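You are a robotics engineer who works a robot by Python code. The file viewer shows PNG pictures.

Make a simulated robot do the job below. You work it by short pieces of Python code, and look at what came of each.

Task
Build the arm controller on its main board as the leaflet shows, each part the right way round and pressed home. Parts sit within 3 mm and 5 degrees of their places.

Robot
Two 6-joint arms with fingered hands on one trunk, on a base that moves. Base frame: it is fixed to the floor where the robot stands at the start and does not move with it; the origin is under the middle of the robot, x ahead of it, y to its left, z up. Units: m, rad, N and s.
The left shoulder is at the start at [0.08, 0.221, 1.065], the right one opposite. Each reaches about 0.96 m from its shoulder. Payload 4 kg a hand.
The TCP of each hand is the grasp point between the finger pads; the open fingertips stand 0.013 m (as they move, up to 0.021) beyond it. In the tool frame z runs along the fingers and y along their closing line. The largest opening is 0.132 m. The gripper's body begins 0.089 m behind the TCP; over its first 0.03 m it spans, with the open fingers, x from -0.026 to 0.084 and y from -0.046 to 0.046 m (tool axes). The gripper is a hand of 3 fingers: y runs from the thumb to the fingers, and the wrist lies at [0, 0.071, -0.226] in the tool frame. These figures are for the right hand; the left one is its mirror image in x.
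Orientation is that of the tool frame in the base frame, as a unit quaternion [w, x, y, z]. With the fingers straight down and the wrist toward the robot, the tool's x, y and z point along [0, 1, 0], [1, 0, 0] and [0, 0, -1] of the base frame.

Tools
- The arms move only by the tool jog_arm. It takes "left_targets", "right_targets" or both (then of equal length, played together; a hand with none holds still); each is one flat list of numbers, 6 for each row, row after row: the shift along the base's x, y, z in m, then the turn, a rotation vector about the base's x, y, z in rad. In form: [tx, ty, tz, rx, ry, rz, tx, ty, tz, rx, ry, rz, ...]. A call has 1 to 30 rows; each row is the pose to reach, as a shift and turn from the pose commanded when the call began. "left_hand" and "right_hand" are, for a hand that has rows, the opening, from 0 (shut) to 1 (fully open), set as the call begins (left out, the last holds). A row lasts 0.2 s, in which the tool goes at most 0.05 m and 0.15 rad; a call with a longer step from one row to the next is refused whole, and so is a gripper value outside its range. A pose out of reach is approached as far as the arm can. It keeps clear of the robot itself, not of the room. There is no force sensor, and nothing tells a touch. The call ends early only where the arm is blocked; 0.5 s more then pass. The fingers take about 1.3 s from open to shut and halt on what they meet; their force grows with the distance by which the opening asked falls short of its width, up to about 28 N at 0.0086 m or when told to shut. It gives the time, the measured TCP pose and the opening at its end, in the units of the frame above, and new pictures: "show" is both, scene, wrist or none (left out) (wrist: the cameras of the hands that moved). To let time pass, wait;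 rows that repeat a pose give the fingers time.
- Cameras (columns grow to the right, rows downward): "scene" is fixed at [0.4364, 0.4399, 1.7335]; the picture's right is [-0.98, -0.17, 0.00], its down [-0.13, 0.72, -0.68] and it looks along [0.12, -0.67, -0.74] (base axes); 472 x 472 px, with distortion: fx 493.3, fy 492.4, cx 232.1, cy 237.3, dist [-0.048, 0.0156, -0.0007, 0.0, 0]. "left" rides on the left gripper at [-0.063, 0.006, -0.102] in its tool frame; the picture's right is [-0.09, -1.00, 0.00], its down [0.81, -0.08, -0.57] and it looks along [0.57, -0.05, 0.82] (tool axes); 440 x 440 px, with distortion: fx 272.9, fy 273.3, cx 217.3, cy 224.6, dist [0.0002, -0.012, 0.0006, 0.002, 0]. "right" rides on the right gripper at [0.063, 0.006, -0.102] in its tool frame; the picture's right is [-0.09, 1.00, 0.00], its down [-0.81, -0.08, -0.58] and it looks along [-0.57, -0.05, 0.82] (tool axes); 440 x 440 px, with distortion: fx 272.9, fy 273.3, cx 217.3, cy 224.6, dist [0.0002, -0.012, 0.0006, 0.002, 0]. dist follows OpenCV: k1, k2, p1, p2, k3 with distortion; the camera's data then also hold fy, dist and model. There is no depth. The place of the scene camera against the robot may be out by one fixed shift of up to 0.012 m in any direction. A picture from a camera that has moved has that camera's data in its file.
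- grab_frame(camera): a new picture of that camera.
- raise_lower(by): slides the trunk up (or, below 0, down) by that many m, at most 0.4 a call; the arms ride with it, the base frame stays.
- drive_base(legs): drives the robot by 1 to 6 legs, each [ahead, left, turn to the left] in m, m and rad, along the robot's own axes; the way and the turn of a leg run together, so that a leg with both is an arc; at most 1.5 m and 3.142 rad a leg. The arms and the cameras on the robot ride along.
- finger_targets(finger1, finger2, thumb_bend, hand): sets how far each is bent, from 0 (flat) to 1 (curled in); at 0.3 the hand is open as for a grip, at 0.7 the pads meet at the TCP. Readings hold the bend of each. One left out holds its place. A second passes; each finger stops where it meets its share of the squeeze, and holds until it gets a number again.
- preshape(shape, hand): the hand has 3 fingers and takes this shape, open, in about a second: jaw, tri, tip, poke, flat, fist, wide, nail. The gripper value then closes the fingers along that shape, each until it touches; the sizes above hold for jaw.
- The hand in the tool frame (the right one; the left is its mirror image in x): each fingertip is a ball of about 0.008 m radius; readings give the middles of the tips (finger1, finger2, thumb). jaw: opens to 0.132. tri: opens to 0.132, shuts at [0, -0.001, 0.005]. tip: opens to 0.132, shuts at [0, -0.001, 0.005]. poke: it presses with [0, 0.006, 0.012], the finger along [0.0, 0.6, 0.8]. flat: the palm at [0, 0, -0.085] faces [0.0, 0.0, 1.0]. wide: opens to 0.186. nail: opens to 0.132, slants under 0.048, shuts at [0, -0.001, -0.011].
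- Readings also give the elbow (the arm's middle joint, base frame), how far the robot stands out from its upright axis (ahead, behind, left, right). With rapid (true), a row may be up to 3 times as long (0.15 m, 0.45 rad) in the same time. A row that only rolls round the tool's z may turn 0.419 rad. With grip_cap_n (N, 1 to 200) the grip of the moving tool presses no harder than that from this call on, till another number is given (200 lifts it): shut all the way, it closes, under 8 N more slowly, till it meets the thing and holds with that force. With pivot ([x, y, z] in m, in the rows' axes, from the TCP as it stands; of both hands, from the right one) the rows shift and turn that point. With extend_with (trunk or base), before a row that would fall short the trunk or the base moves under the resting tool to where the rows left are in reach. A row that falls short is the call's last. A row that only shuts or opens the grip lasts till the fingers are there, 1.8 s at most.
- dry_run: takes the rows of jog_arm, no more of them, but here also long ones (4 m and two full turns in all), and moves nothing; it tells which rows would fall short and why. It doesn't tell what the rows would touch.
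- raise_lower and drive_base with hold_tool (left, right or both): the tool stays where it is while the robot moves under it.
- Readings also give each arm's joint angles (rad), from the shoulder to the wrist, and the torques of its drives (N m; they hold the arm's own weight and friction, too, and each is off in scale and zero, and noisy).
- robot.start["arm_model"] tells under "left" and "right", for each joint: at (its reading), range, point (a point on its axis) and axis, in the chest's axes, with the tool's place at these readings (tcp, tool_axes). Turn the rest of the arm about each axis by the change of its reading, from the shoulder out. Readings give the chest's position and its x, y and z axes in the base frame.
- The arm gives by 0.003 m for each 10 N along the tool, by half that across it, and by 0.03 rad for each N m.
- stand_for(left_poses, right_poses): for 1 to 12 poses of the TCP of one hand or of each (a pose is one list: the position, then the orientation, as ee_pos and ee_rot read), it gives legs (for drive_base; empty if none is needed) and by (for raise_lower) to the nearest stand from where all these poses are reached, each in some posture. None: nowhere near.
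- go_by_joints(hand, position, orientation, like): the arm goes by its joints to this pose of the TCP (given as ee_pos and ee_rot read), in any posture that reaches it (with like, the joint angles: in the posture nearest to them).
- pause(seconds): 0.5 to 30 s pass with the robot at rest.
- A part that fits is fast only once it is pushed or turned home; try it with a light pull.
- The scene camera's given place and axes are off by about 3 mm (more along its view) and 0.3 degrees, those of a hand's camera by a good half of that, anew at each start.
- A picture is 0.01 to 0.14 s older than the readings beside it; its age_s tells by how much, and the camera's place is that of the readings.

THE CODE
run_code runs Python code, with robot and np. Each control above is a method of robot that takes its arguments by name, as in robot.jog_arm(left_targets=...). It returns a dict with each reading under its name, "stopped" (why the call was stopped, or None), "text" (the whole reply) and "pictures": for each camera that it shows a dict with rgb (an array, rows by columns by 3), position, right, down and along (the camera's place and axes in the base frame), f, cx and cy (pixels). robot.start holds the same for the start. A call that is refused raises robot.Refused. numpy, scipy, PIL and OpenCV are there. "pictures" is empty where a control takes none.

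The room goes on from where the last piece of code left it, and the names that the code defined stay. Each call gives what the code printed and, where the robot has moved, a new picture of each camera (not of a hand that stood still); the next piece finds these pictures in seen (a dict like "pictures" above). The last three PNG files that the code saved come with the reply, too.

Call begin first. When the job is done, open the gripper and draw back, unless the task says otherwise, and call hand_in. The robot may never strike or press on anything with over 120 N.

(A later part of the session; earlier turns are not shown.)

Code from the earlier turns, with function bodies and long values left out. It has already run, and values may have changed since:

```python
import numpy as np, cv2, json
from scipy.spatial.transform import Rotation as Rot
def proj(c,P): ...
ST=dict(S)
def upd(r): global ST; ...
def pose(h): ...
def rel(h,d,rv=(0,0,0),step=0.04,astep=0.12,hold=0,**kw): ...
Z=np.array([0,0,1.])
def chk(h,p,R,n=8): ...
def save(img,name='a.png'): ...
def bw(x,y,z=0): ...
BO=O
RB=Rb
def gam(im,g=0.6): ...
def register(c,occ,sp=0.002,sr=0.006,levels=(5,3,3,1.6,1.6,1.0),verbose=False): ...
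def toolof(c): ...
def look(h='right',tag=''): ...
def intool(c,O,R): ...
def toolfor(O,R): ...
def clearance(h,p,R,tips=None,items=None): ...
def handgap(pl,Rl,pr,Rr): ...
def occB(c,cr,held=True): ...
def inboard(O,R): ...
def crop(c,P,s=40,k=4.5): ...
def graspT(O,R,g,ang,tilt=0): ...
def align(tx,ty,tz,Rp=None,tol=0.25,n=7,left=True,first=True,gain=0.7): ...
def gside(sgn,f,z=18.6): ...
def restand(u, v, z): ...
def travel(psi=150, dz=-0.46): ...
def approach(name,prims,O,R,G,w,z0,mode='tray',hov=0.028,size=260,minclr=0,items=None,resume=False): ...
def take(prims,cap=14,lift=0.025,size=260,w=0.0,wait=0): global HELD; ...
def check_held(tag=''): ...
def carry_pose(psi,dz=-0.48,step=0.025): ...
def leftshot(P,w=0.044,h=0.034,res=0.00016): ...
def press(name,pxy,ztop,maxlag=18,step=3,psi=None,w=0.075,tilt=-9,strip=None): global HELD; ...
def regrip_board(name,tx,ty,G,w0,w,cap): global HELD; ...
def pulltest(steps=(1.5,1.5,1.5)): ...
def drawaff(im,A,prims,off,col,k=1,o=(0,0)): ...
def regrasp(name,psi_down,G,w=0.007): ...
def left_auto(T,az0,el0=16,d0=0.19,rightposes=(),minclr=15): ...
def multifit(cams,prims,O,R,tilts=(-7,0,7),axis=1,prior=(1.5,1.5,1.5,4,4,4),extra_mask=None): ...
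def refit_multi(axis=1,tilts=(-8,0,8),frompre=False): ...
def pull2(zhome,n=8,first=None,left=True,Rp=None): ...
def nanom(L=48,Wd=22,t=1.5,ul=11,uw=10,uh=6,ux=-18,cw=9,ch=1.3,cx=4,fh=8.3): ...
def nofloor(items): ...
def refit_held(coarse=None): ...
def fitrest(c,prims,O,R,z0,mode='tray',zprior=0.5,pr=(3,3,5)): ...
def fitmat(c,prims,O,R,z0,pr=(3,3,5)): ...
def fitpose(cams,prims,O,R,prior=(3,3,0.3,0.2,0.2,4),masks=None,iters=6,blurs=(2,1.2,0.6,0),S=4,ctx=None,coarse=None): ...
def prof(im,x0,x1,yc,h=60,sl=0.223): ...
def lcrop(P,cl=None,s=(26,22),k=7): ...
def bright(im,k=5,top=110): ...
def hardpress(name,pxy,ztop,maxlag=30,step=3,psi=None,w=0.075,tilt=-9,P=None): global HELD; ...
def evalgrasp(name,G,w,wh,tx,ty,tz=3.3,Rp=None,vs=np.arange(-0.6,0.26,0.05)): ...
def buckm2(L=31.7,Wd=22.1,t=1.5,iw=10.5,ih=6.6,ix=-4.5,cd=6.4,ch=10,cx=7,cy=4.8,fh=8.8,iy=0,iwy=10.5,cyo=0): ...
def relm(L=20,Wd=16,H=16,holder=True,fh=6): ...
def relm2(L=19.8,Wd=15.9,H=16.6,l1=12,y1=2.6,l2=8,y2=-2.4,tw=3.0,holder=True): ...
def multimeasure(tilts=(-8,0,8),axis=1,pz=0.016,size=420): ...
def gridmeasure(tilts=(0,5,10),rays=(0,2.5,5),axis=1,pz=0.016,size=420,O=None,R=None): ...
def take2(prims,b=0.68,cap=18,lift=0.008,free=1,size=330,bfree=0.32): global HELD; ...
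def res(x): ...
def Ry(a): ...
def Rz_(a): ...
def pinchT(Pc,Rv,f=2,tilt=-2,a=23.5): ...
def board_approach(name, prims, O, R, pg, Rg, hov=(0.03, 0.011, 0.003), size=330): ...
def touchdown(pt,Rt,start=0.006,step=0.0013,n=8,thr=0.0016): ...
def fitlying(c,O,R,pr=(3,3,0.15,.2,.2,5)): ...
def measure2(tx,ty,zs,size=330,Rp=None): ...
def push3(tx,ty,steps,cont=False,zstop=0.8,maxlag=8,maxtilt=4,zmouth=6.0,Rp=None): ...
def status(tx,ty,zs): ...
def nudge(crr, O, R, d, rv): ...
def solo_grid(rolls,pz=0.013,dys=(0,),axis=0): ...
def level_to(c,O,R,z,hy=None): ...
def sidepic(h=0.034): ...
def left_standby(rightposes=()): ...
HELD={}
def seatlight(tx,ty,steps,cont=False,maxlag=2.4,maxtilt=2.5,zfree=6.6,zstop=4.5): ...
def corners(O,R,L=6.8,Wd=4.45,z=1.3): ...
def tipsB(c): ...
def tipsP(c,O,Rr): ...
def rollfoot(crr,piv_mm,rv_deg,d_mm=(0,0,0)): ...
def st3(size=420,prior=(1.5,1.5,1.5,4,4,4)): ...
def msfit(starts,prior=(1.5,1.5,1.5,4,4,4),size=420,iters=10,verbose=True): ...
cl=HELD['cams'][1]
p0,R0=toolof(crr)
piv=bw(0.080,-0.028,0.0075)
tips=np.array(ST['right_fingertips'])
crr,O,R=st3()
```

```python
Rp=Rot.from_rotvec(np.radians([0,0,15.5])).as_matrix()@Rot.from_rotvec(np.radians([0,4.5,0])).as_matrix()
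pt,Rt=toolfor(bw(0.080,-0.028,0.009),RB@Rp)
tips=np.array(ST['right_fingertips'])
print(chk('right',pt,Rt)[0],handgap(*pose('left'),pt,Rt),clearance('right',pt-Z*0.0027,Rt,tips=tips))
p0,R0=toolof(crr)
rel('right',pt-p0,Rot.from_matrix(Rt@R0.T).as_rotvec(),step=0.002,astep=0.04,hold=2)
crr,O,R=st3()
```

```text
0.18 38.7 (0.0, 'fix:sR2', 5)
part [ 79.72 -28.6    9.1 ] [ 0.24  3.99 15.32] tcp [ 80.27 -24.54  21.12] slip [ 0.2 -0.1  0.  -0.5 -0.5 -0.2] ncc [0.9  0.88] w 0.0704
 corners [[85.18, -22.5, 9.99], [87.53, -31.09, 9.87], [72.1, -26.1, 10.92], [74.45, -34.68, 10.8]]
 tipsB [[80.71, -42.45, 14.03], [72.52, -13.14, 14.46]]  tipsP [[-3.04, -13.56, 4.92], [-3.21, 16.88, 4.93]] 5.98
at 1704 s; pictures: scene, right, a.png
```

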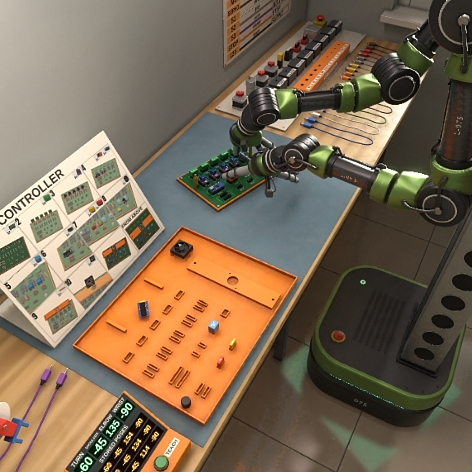

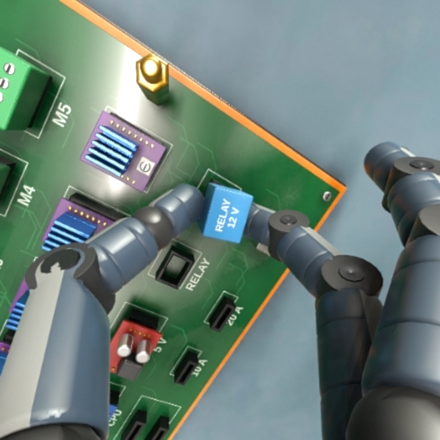

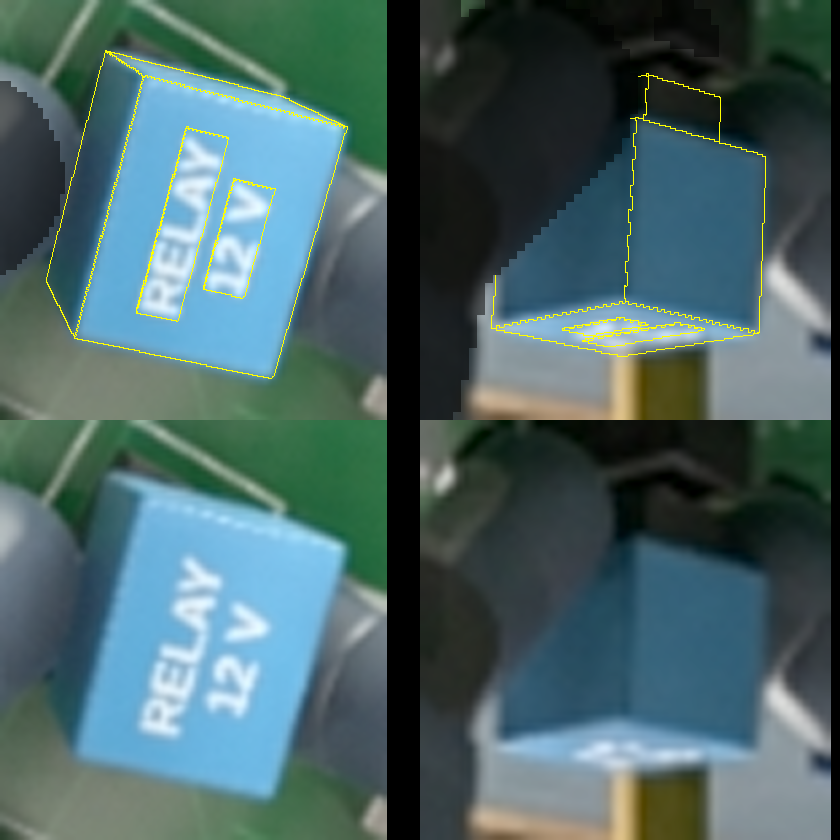

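```python
rel('right',RB@np.array([0.3,0.6,-1.8])*1e-3,step=0.001,hold=2)
crr,O,R=st3()
b,a=inboard(O,R)
rel('right',RB@np.array([np.clip(80-b[0],-.6,.6),np.clip(-28-b[1],-.6,.6),-(b[2]-6.0)])*1e-3,step=0.001,hold=2)
crr,O,R=st3()
```

```text
part [ 80.16 -27.79   7.97] [ 0.05  3.92 15.16] tcp [ 80.75 -23.66  19.79] slip [-0.   0.1  0.2  0.   0.1 -0.2] ncc [0.9  0.88] w 0.0704
 corners [[85.63, -21.71, 8.86], [87.96, -30.3, 8.77], [72.54, -25.26, 9.77], [74.86, -33.85, 9.69]]
 tipsB [[81.19, -41.59, 12.72], [73.0, -12.27, 13.11]]  tipsP [[-2.93, -13.54, 4.69], [-3.19, 16.9, 4.76]] 5.39
part [ 80.33 -27.81   7.56] [-0.98  0.56 15.2 ] tcp [ 80.48 -23.64  18.05] slip [-0.3 -0.3  1.3 -2.4  2.6  0.1] ncc [0.9  0.88] w 0.07
 corners [[85.73, -21.71, 8.71], [88.06, -30.29, 8.85], [72.61, -25.27, 8.87], [74.94, -33.86, 9.01]]
 tipsB [[80.93, -41.56, 10.96], [72.73, -12.24, 11.38]]  tipsP [[-3.06, -13.48, 3.15], [-3.3, 16.95, 4.05]] 5.84
at 1706 s; pictures: scene, right, a.png
```

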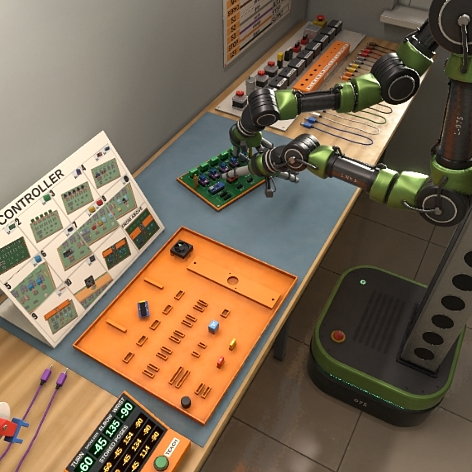

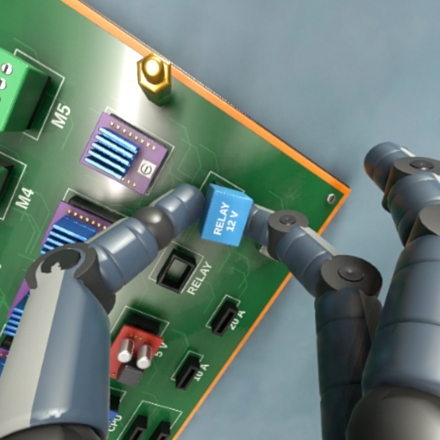

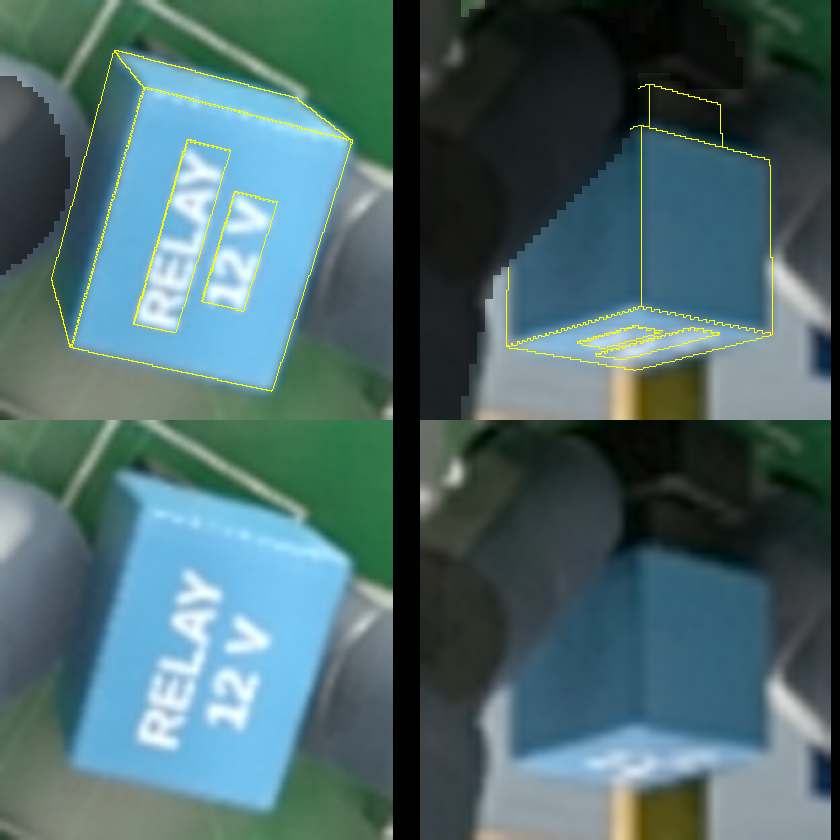

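```python
def free_meas(O,R,prims,size=420,prior=(1,1,1,2,2,2)):
    # measure a part that is not held: start from its last world pose
    cr=look('right'); crr,n1=register(cr,occB(cr,cr),levels=(5,3,3,1.6,1.6))
    HELD['o'],HELD['r']=intool(crr,O,R); HELD['prims']=prims
    return st3(size,prior)
def corners(O,R,L=6.8,Wd=4.45,z=0.0):
    return np.round([RB.T@(O+R@np.array([sx*L,sy*Wd,z])*1e-3-BO)*1000 for sx in (1,-1) for sy in (1,-1)],1)
r=upd(robot.finger_targets(hand='right',finger2=0.645,thumb_bend=0.645)); r=upd(robot.pause(seconds=0.6)); print(r['right_fingertips'],r['right_bend'])
PR=HELD['prims']
crr,O,R=free_meas(O,R,PR)
```

```text
[[0.0118, 0.0714, 0.0063], [-0.0116, 0.0169, 0.0057], [0.0005, -0.0197, 0.0051]] [0.32, 0.64, 0.65]
part [ 79.87 -27.8    7.64] [-0.23  8.43 15.82] tcp [ 79.07 -22.8   20.43] slip [ 0.3  0.4  0.1  6.4 -4.5  0.6] ncc [0.89 0.88] w 0.0765
 corners [[85.1, -21.7, 6.7], [87.6, -30.2, 6.6], [72.2, -25.4, 8.7], [74.6, -33.9, 8.6]]
 tipsB [[82.22, -43.15, 15.09], [69.53, -6.87, 12.08]]  tipsP [[-3.01, -15.29, 7.34], [-4.8, 23.02, 3.41]] 4.45
at 1707 s; pictures: scene, right, a.png
```

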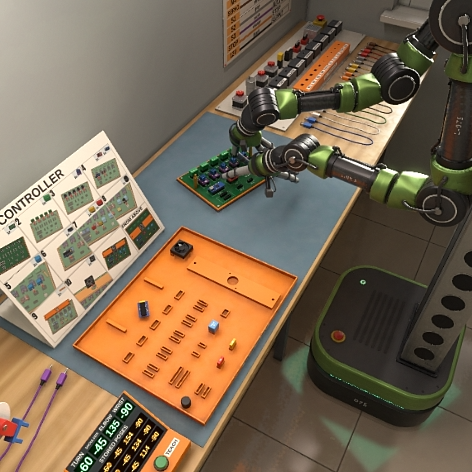

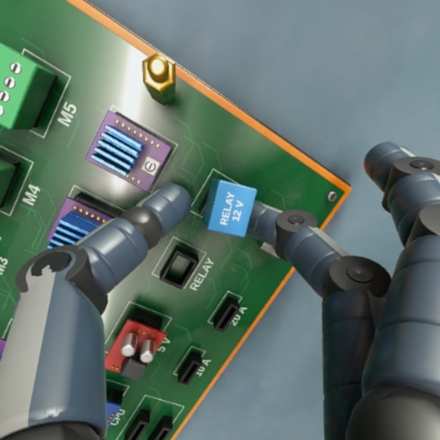

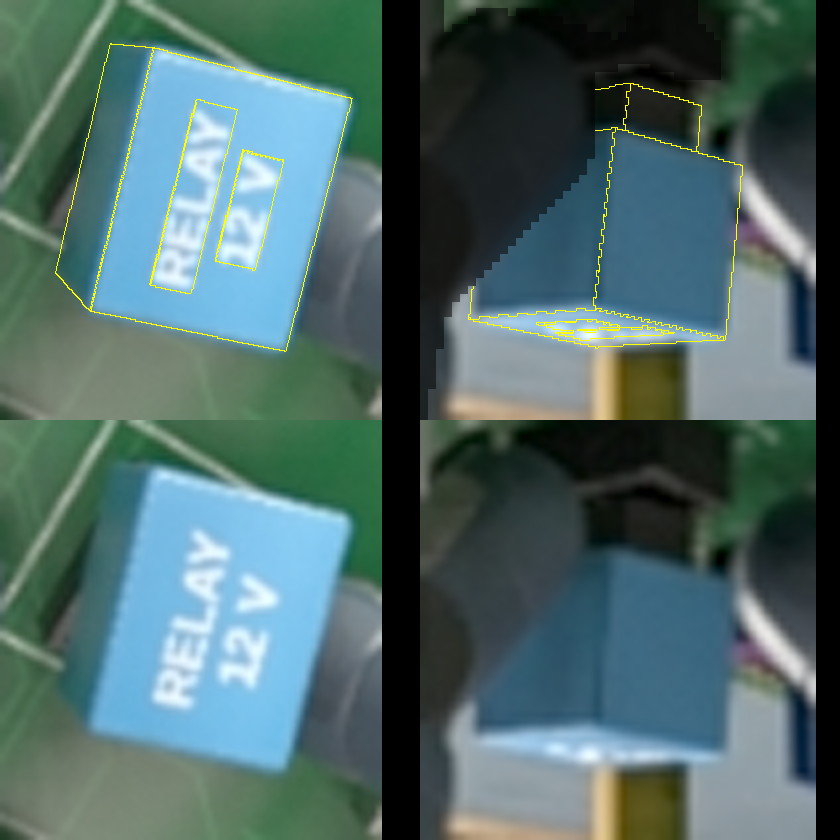

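```python
r=upd(robot.pause(seconds=0.6))
crr,O,R=free_meas(O,R,PR)
crr,O,R=msfit([((80.3,-27.8,7.5),(0,0,15.5)),((80,-27.8,7.5),(0,7,15.5))])
print(corners(O,R).tolist(),tipsP(crr,O,R).tolist())
cl=HELD['cams'][1]
save(gam(crop(cl,bw(0.08,-0.028,0.014),30,14),0.45)[::-1,::-1],'b.png')
```

```text
part [ 79.76 -27.79   7.63] [-0.17  9.19 15.67] tcp [ 79.1  -22.83  20.42] slip [ 0.1  0.1 -0.   0.6 -0.4 -0.1] ncc [0.89 0.88] w 0.0765
 corners [[85.0, -21.7, 6.6], [87.4, -30.2, 6.5], [72.1, -25.3, 8.8], [74.5, -33.9, 8.6]]
 tipsB [[82.25, -43.18, 15.08], [69.56, -6.9, 12.08]]  tipsP [[-2.95, -15.36, 7.36], [-4.78, 22.94, 3.3]] 4.31
[7.5  5.33] [ 79.87 -27.79   7.64] [-0.24  8.85 15.79]
[7.43 5.31] [ 79.79 -27.81   7.63] [-0.24  9.09 15.72]
[[85.1, -21.7, 6.6], [87.5, -30.3, 6.5], [72.1, -25.4, 8.8], [74.5, -33.9, 8.6]] [[33.94, -55.93, 29.89], [-2.98, -15.34, 7.35], [-4.79, 22.96, 3.34]]
at 1708 s; pictures: scene, a.png, b.png
```

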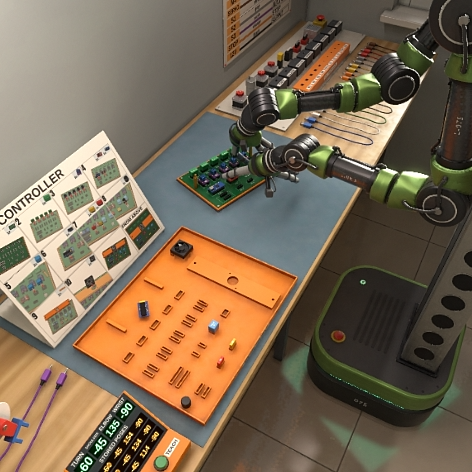

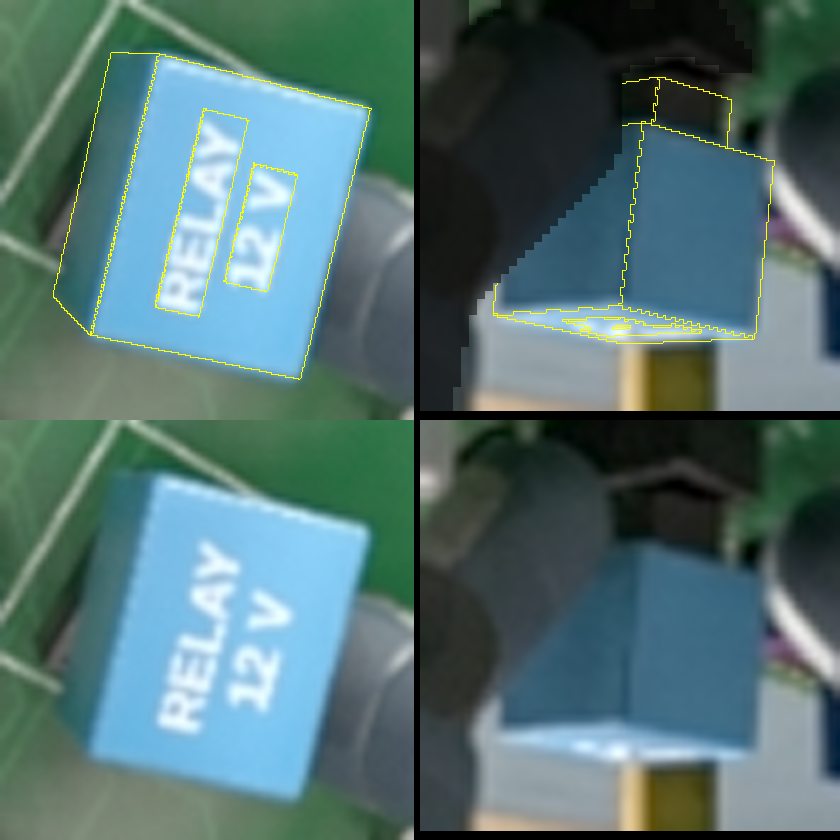

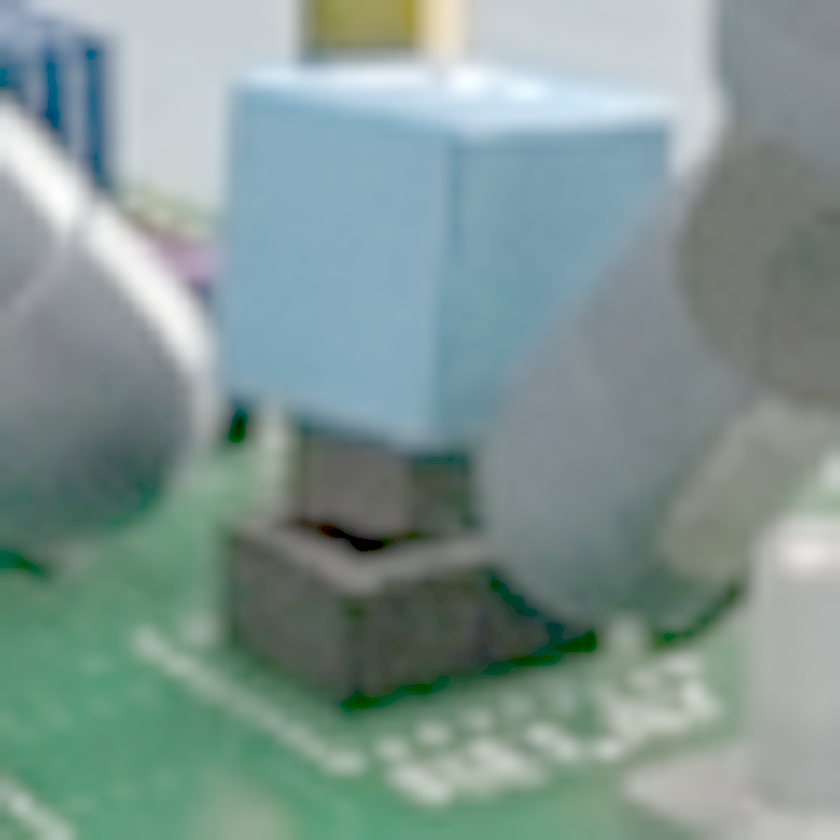

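```python
def avg(c,n=6):
    ims=[look(c['h'])['rgb'].astype(float) for i in range(n)]; d=dict(c); d['rgb']=np.clip(np.mean(ims,0),0,255).astype(np.uint8); return d
def wire(c,Pc,loops,s=20,k=22,g=0.42,flip=True):
    u0=proj(c,Pc).reshape(-1)[:2]; M=np.array([[k,0,-(u0[0]-s)*k],[0,k,-(u0[1]-s)*k]],float)
    im=gam(cv2.warpAffine(c['rgb'],M,(2*s*k,2*s*k),flags=cv2.INTER_CUBIC),g); raw=im.copy(); im=np.ascontiguousarray(im)
    for L,col in loops:
        q=np.array([proj(c,p).reshape(-1)[:2] for p in L]); q=(q-(u0-s))*k
        cv2.polylines(im,[np.round(q).astype(np.int32)],True,col,1,cv2.LINE_AA)
    if flip: im=im[::-1,::-1]; raw=raw[::-1,::-1]
    return np.hstack([raw,im])
def rectloop(O,R,L,Wd,z): return [O+R@np.array([sx*L/2,sy*Wd/2,z])*1e-3 for sx,sy in ((1,1),(1,-1),(-1,-1),(-1,1))]
S0=bw(0.08,-0.028,0)
cl=avg(HELD['cams'][1])
loops=[(rectloop(S0,RB,14.4,9.7,7.5),(255,255,0)),(rectloop(S0,RB,17.8,13.1,7.5),(255,255,0)),(rectloop(S0,RB,17.8,13.1,0),(255,255,0)),(rectloop(O,R,13.6,8.9,0),(255,0,0)),(rectloop(O,R,13.6,8.9,1.3),(0,255,255)),(rectloop(O,R,19.6,15.6,7.5),(255,0,255))]
save(wire(cl,bw(0.08,-0.028,0.008),loops),'a.png')
```

```text
at 1708 s; pictures: a.png
```

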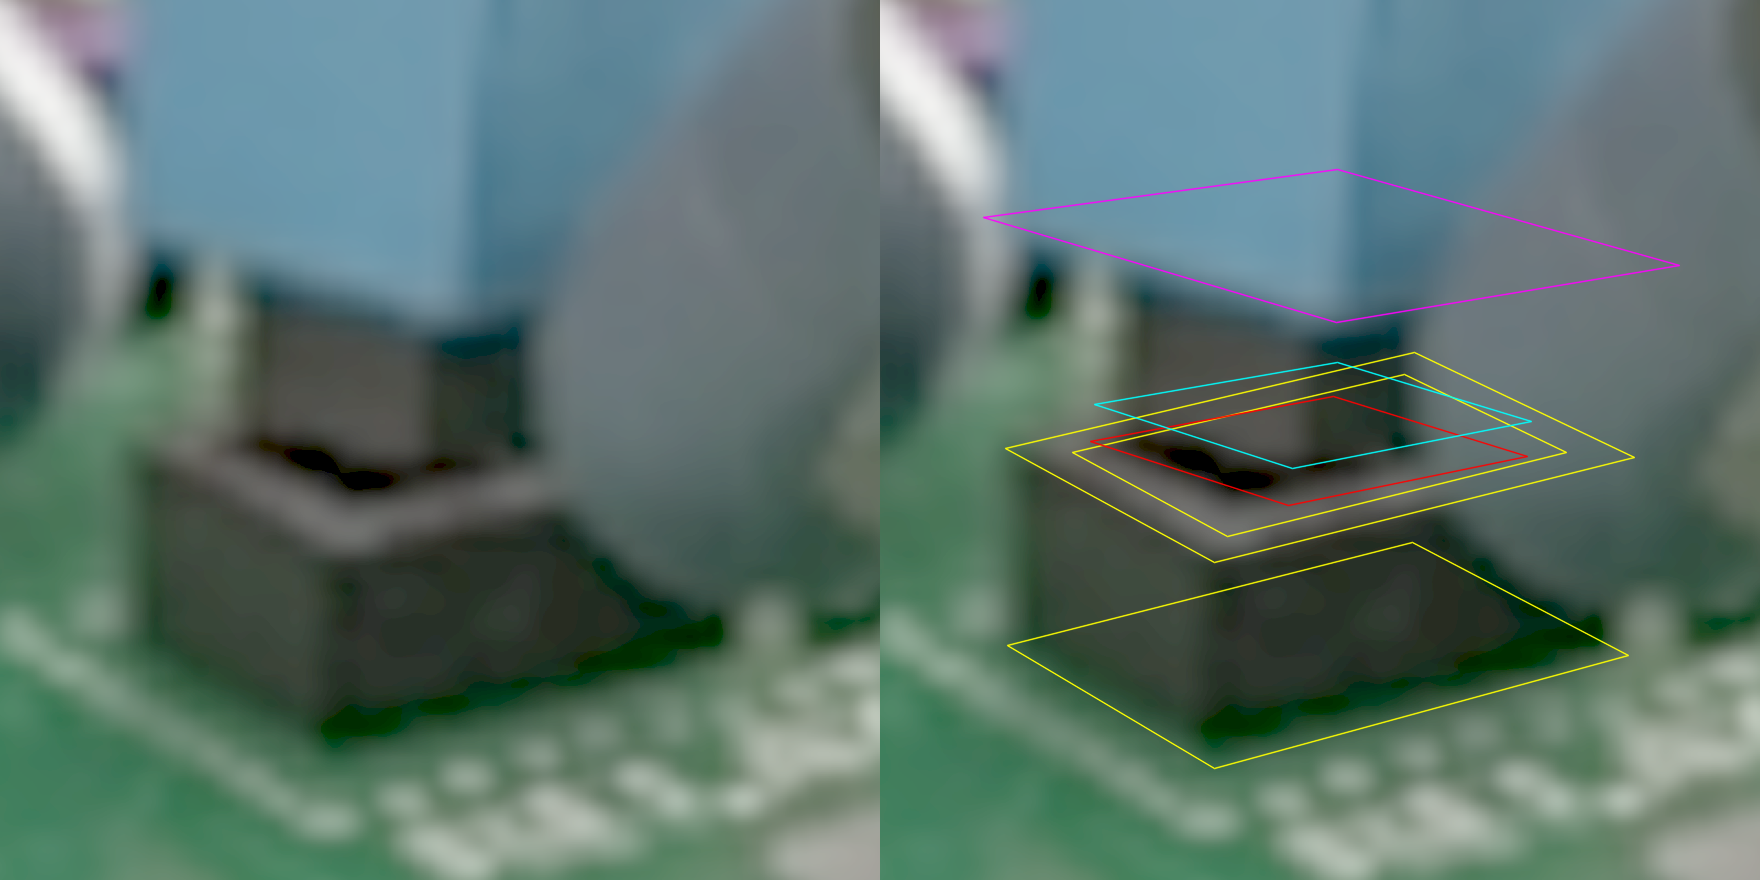

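```python
d=-(R[:,1]*np.array([1,1,0])); d/=np.linalg.norm(d)
rel('right',d*0.003,step=0.001,hold=2)
crr,O,R=free_meas(O,R,PR,prior=(1.5,1.5,1.5,5,5,3))
cl=HELD['cams'][1]
save(gam(crop(cl,bw(0.08,-0.028,0.014),30,14),0.6)[::-1,::-1],'b.png')
```

```text
part [ 79.78 -27.94   7.65] [-0.59  9.26 15.55] tcp [ 80.01 -25.31  20.39] slip [-0.1  0.1  0.   0.3  0.2 -0.1] ncc [0.89 0.88] w 0.0764
 corners [[85.0, -21.8, 6.6], [87.4, -30.4, 6.5], [72.1, -25.5, 8.8], [74.5, -34.0, 8.7]]
 tipsB [[82.48, -45.1, 14.18], [70.49, -9.37, 12.04]]  tipsP [[-3.04, -17.18, 6.33], [-4.59, 20.42, 3.47]] 4.16
at 1709 s; pictures: scene, a.png, b.png
```

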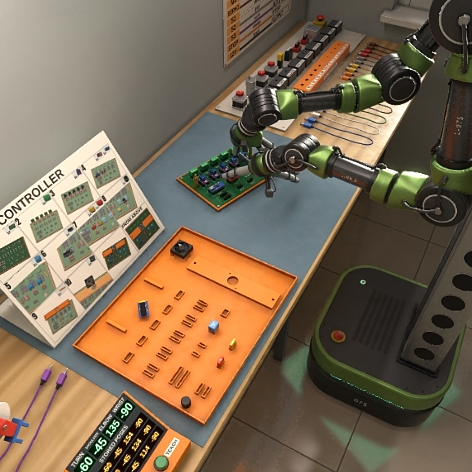

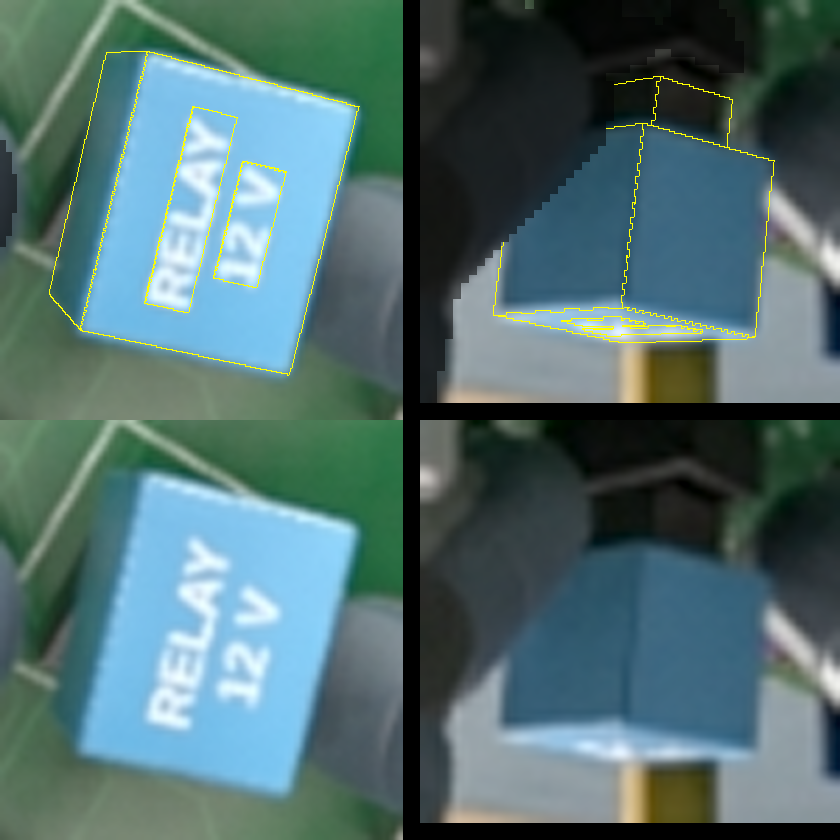

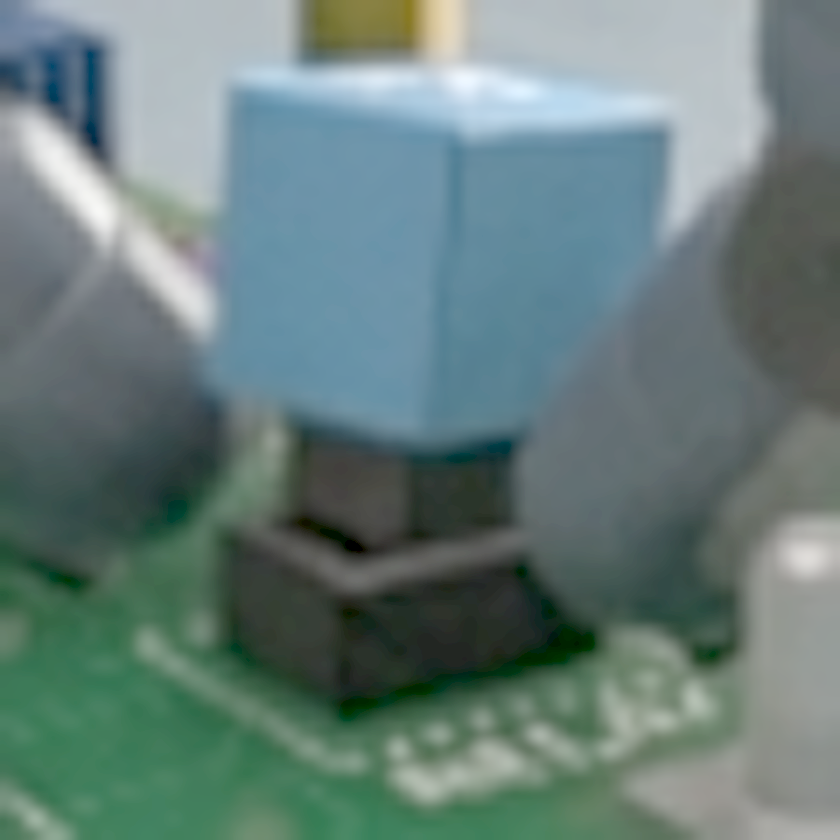

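```python
r=upd(robot.finger_targets(hand='right',finger2=0.63,thumb_bend=0.63)); r=upd(robot.pause(seconds=0.5)); print(r['right_fingertips'])
crr,O,R=free_meas(O,R,PR)
GR3=((4.9,3.2,14.5),-66.5,-3)
pg,Rg=graspT(O,R,*GR3)
tips=np.array(ST['right_fingertips'])
print('tips at goal in part',np.round([R.T@(pg+Rg@t-O)*1000 for t in tips],1).tolist())
print('closed',np.round([R.T@(pg+Rg@np.array(t)*1e-3-O)*1000 for t in ((-12,12.6,5.2),(0.3,-14.2,4.2))],1).tolist())
print(chk('right',pg,Rg)[0],handgap(*pose('left'),pg,Rg),clearance('right',pg,Rg,tips=tips))
p0,R0=toolof(crr)
# path check
from scipy.spatial.transform import Slerp
sl=Slerp([0,1],Rot.from_matrix([R0,Rg]))
for s in np.linspace(0,1,6):
    Rs=sl(s).as_matrix(); ps=p0+(pg-p0)*s
    print(round(s,1),np.round([R.T@(ps+Rs@t-O)*1000 for t in tips[1:]],1).tolist(),clearance('right',ps,Rs,tips=tips),chk('right',ps,Rs)[0])
```

```text
[[0.0118, 0.0714, 0.0063], [-0.0131, 0.0194, 0.0044], [-0.0002, -0.0235, 0.0018]]
part [ 79.76 -27.99   7.68] [-0.8   9.36 15.65] tcp [ 81.13 -26.63  18.33] slip [-0.   0.   0.   0.2  0.1  0.1] ncc [0.88 0.88] w 0.0787
 corners [[85.0, -21.9, 6.6], [87.4, -30.5, 6.5], [72.1, -25.5, 8.8], [74.5, -34.1, 8.7]]
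 tipsB [[84.22, -49.92, 14.39], [67.8, -8.22, 12.09]]  tipsP [[-2.72, -22.27, 6.54], [-6.8, 22.29, 3.16]] 5.39
tips at goal in part [[44.4, -58.0, 16.5], [0.8, -20.2, 15.6], [-4.5, 24.3, 16.0]]
closed [[-0.9, -13.6, 14.5], [-0.3, 15.9, 14.1]]
0.02 75.5 (4.7, 'D5:pcb', 14)
0.0 [[-2.7, -22.3, 6.5], [-6.8, 22.3, 3.2]] (1.0, 'fix:pcb', 13) 0.19
0.2 [[-2.0, -21.9, 8.3], [-6.5, 22.7, 5.6]] (3.1, 'D5:pcb', 14) 0.16
0.4 [[-1.4, -21.5, 10.1], [-6.1, 23.1, 8.1]] (2.4, 'D5:pcb', 14) 0.13
0.6 [[-0.7, -21.0, 11.9], [-5.7, 23.5, 10.7]] (2.5, 'D5:pcb', 14) 0.1
0.8 [[0.1, -20.6, 13.8], [-5.1, 23.9, 13.3]] (3.4, 'D5:pcb', 14) 0.06
1.0 [[0.8, -20.2, 15.6], [-4.5, 24.3, 16.0]] (4.7, 'D5:pcb', 14) 0.02
at 1711 s; pictures: scene, a.png
```

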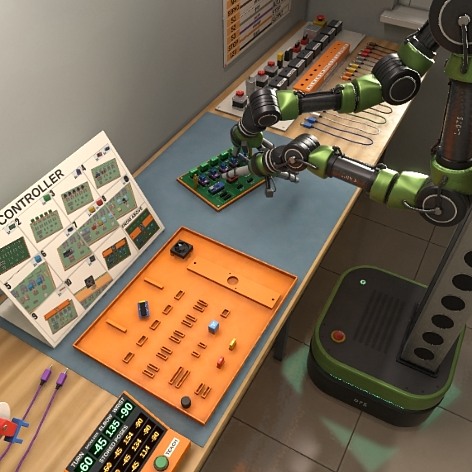

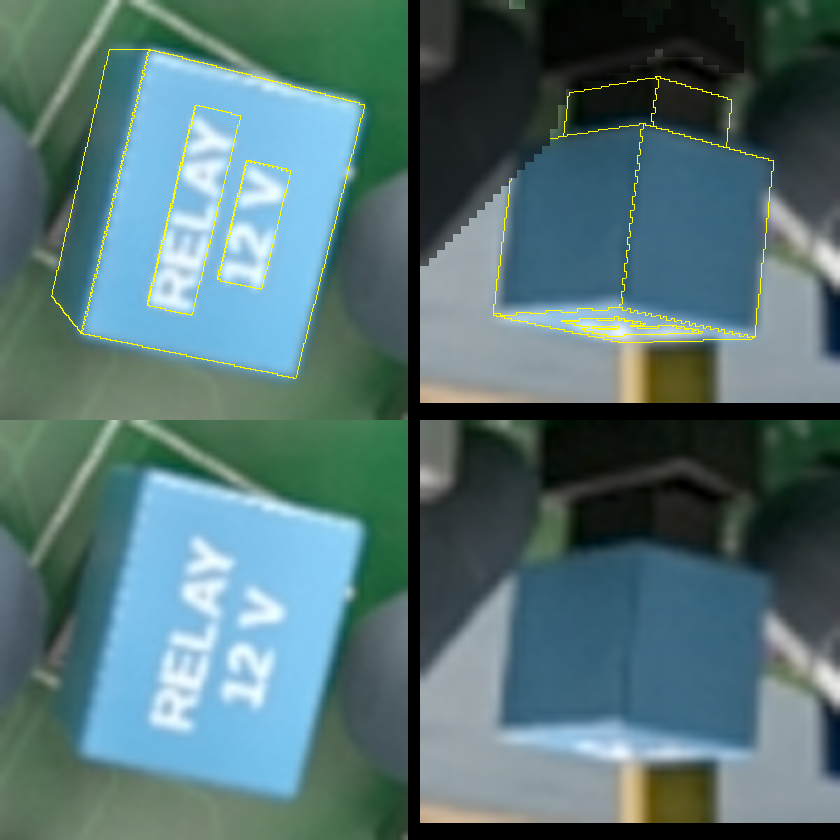

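```python
def pinchpose(O,R,x=-0.3,z=14.5,pit=0,y=1.5,roll=-3):
    Rg=R@Rot.from_rotvec([0,np.radians(pit),0]).as_matrix()@graspT(np.zeros(3),np.eye(3),(0,0,0),-66.5,roll)[1]
    mid=np.array([-5.85,-0.8,4.7])*1e-3
    return O+R@np.array([x,y,z])*1e-3-Rg@mid,Rg
pg,Rg=pinchpose(O,R,pit=-6)
print(chk('right',pg,Rg)[0])
p0,R0=toolof(crr)
rel('right',pg-p0,Rot.from_matrix(Rg@R0.T).as_rotvec(),step=0.002,astep=0.04,hold=2)
crr,O,R=free_meas(O,R,PR)
p0,R0=toolof(crr); print('err',np.round(R.T@(p0-pg)*1000,2),np.round(np.degrees(R.T@Rot.from_matrix(R0@Rg.T).as_rotvec()),2))
```

```text
0.06
part [ 79.89 -27.94   7.56] [-0.64  8.85 15.39] tcp [ 86.36 -22.53  26.81] slip [-0.  -0.1 -0.1 -0.5  0.1 -0.3] ncc [0.9  0.86] w 0.0775
 corners [[85.2, -21.9, 6.6], [87.5, -30.4, 6.5], [72.2, -25.4, 8.6], [74.6, -34.0, 8.6]]
 tipsB [[88.38, -46.03, 23.49], [72.25, -6.53, 22.5]]  tipsP [[0.88, -19.54, 16.46], [-3.93, 22.81, 14.29]] 5.84
err [-0.14  0.31  0.32] [-0.01  0.12 -0.01]
at 1714 s; pictures: scene, right, a.png
```

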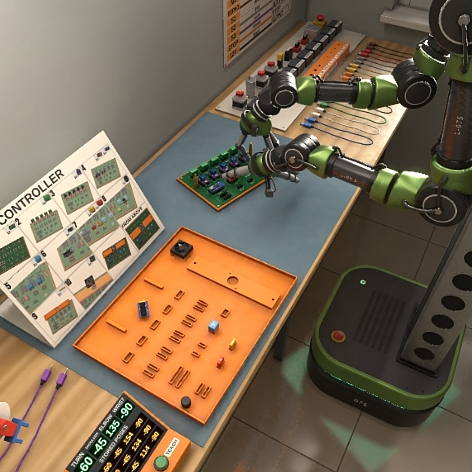

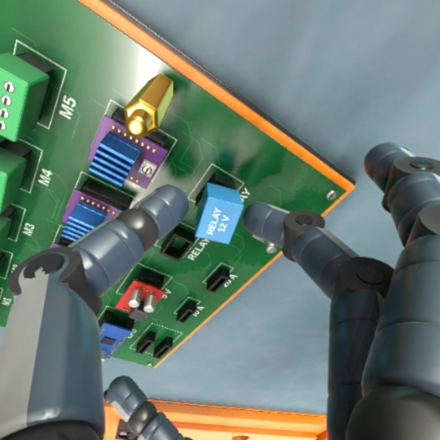

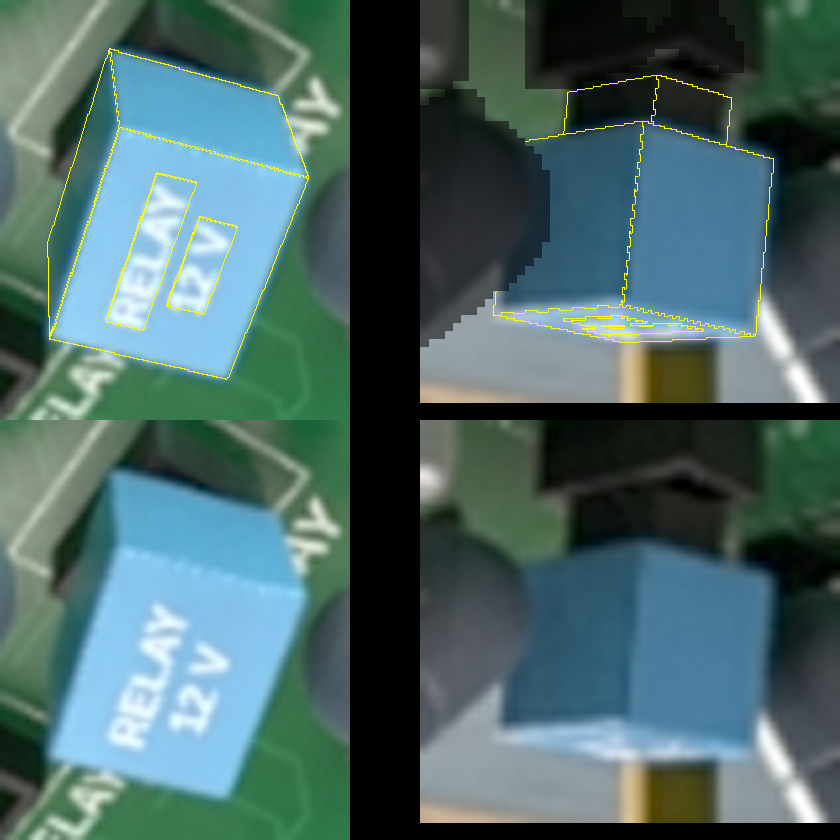

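```python
r=upd(robot.finger_targets(hand='right',finger2=0.657,thumb_bend=0.657)); r=upd(robot.pause(seconds=0.5)); print(r['right_fingertips'])
crr,O,R=free_meas(O,R,PR)
r=upd(robot.finger_targets(hand='right',finger2=0.676,thumb_bend=0.676)); r=upd(robot.pause(seconds=0.5)); print(r['right_fingertips'])
crr,O,R=free_meas(O,R,PR,prior=(1.5,1.5,1.5,4,4,4))
```

```text
[[0.0118, 0.0714, 0.0063], [-0.0123, 0.0163, 0.0051], [0.0003, -0.017, 0.0043]]
part [ 80.01 -27.92   7.58] [-0.67  8.47 15.52] tcp [ 86.75 -22.53  26.41] slip [-0.1 -0.1  0.  -0.3  0.2  0.1] ncc [0.9  0.84] w 0.0734
 corners [[85.3, -21.8, 6.6], [87.7, -30.4, 6.5], [72.3, -25.4, 8.6], [74.7, -34.0, 8.5]]
 tipsB [[87.4, -43.16, 22.3], [76.1, -9.39, 21.76]]  tipsP [[0.83, -16.53, 15.14], [-0.89, 19.02, 14.04]] 5.75
[[0.0118, 0.0714, 0.0063], [-0.0123, 0.0131, 0.005], [-0.0002, -0.0138, 0.0044]]
part [ 80.12 -28.09   8.  ] [ 0.32  9.77 13.46] tcp [ 86.72 -22.5   26.33] slip [-0.2  0.   0.4  0.7 -1.4 -2.1] ncc [0.9  0.85] w 0.0695
 corners [[85.6, -22.2, 7.0], [87.7, -30.8, 6.7], [72.6, -25.3, 9.2], [74.6, -34.0, 9.0]]
 tipsB [[85.36, -40.64, 22.25], [77.71, -12.16, 21.67]]  tipsP [[-0.29, -13.06, 14.75], [-0.9, 16.4, 13.3]] 5.92
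at 1717 s; pictures: scene, right, a.png
```

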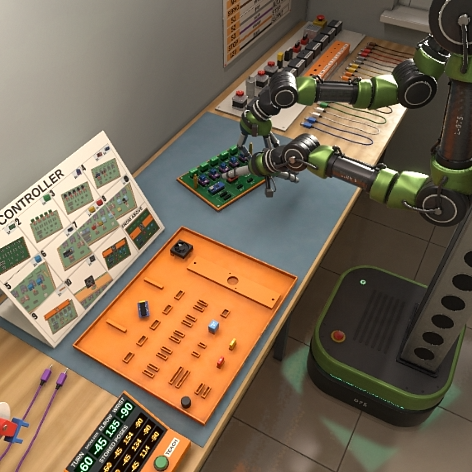

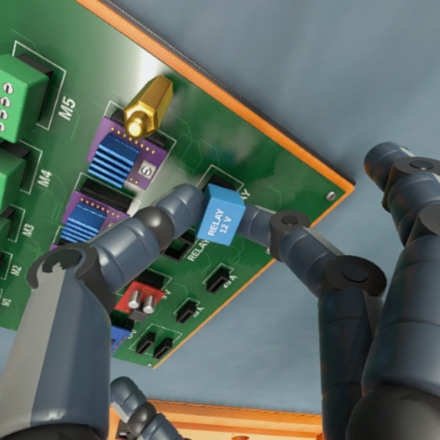

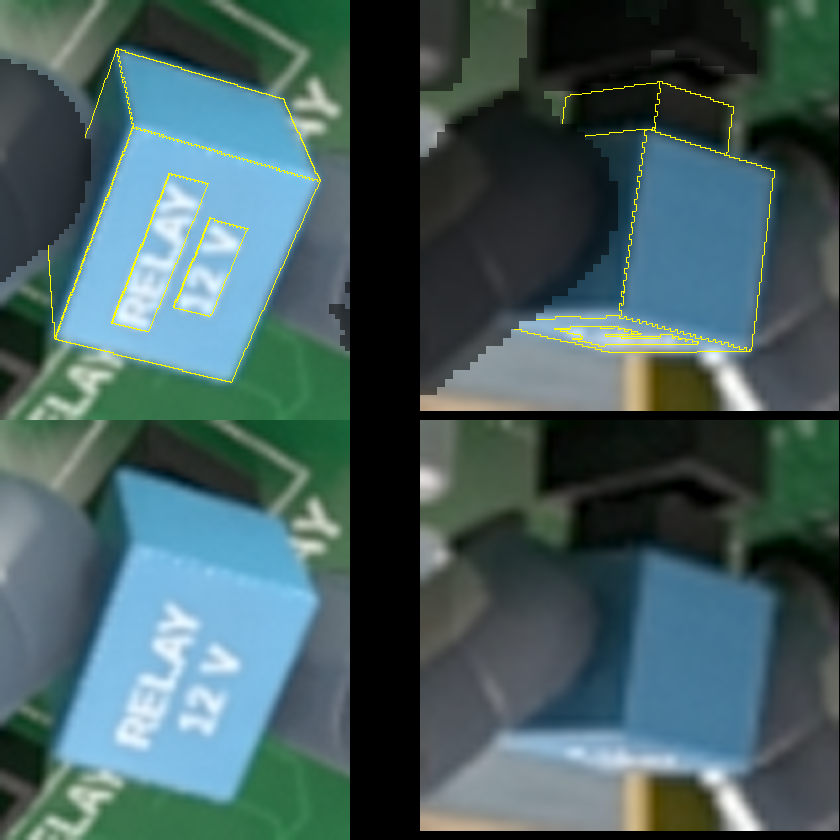

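```python
rel('right',[0,0,0.003],step=0.001,hold=2)
crr,O,R=st3()
pt,Rt=toolfor(bw(0.080,-0.028,0.0105),RB)
tips=np.array(ST['right_fingertips'])
print(chk('right',pt,Rt)[0],handgap(*pose('left'),pt,Rt),clearance('right',pt-Z*0.0105,Rt,tips=tips))
p0,R0=toolof(crr)
rel('right',pt-p0,Rot.from_matrix(Rt@R0.T).as_rotvec(),step=0.002,astep=0.04,hold=2)
crr,O,R=st3()
```

```text
part [ 80.27 -28.1   10.83] [ 0.2   9.74 13.48] tcp [ 86.84 -22.46  29.15] slip [-0.1 -0.   0.   0.   0.1  0. ] ncc [0.9  0.84] w 0.0695
 corners [[85.8, -22.2, 9.8], [87.8, -30.9, 9.6], [72.7, -25.4, 12.1], [74.8, -34.0, 11.9]]
 tipsB [[85.48, -40.61, 25.08], [77.82, -12.13, 24.49]]  tipsP [[-0.3, -13.04, 14.71], [-0.92, 16.42, 13.31]] 6.13
0.11 55.6 (1.7, 'fix:sR2', 5)
part [ 80.37 -28.16  10.32] [ 0.26 -0.31  0.46] tcp [ 84.83 -23.9   29.51] slip [ 0.  -0.2  0.  -0.6  0.1  0.5] ncc [0.9  0.84] w 0.0695
 corners [[87.1, -23.7, 10.4], [87.2, -32.6, 10.3], [73.5, -23.8, 10.3], [73.6, -32.7, 10.3]]
 tipsB [[79.96, -41.33, 24.99], [79.36, -11.87, 23.58]]  tipsP [[-0.44, -13.1, 14.73], [-0.81, 16.36, 13.19]] 6.11
at 1720 s; pictures: scene, right, a.png
```

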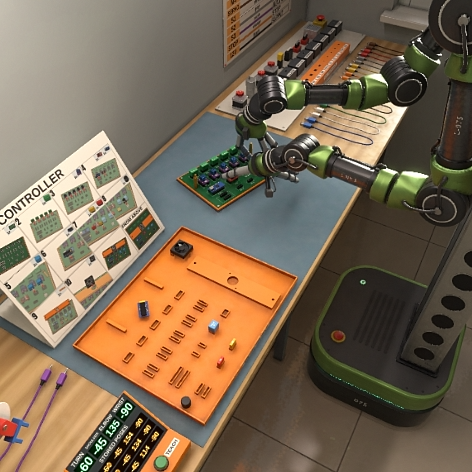

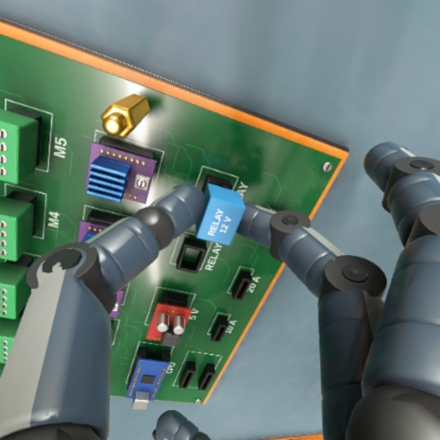

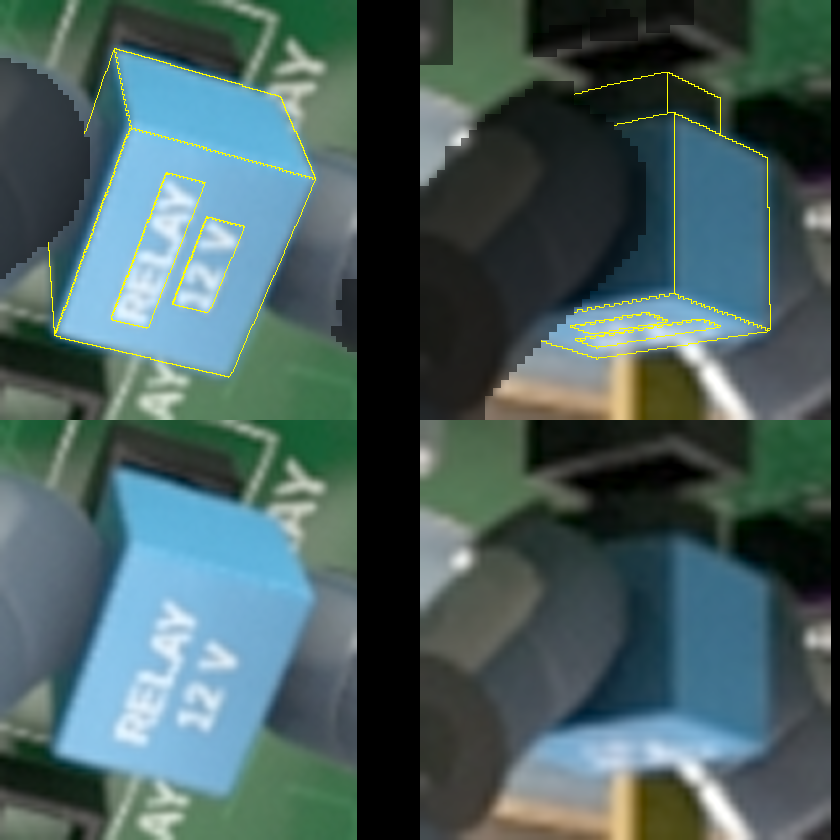

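```python
cl=avg(HELD['cams'][1],8)
loops=[(rectloop(S0,RB,14.4,9.7,7.5),(255,255,0)),(rectloop(S0,RB,17.8,13.1,7.5),(255,255,0)),(rectloop(S0,RB,17.8,13.1,0),(255,255,0)),(rectloop(O,R,13.6,8.9,1.3),(0,255,255)),(rectloop(O,R,19.6,15.6,7.5),(255,0,255))]
save(wire(cl,bw(0.08,-0.028,0.009),loops,g=0.6),'a.png')
cr=avg(HELD['cams'][0],8)
S1=bw(0.04,-0.028,0)
loops2=loops+[(rectloop(S1,RB,14.4,9.7,7.5),(255,255,0)),(rectloop(S1,RB,17.8,13.1,7.5),(255,255,0)),(rectloop(S1,RB,17.8,13.1,0),(255,255,0))]
save(np.vstack([wire(cr,bw(0.085,-0.028,0.007),loops2,s=22,k=18,g=0.6,flip=False),wire(cr,bw(0.04,-0.028,0.005),loops2,s=22,k=18,g=0.6,flip=False)]),'b.png')
```

```text
at 1720 s; pictures: a.png, b.png
```

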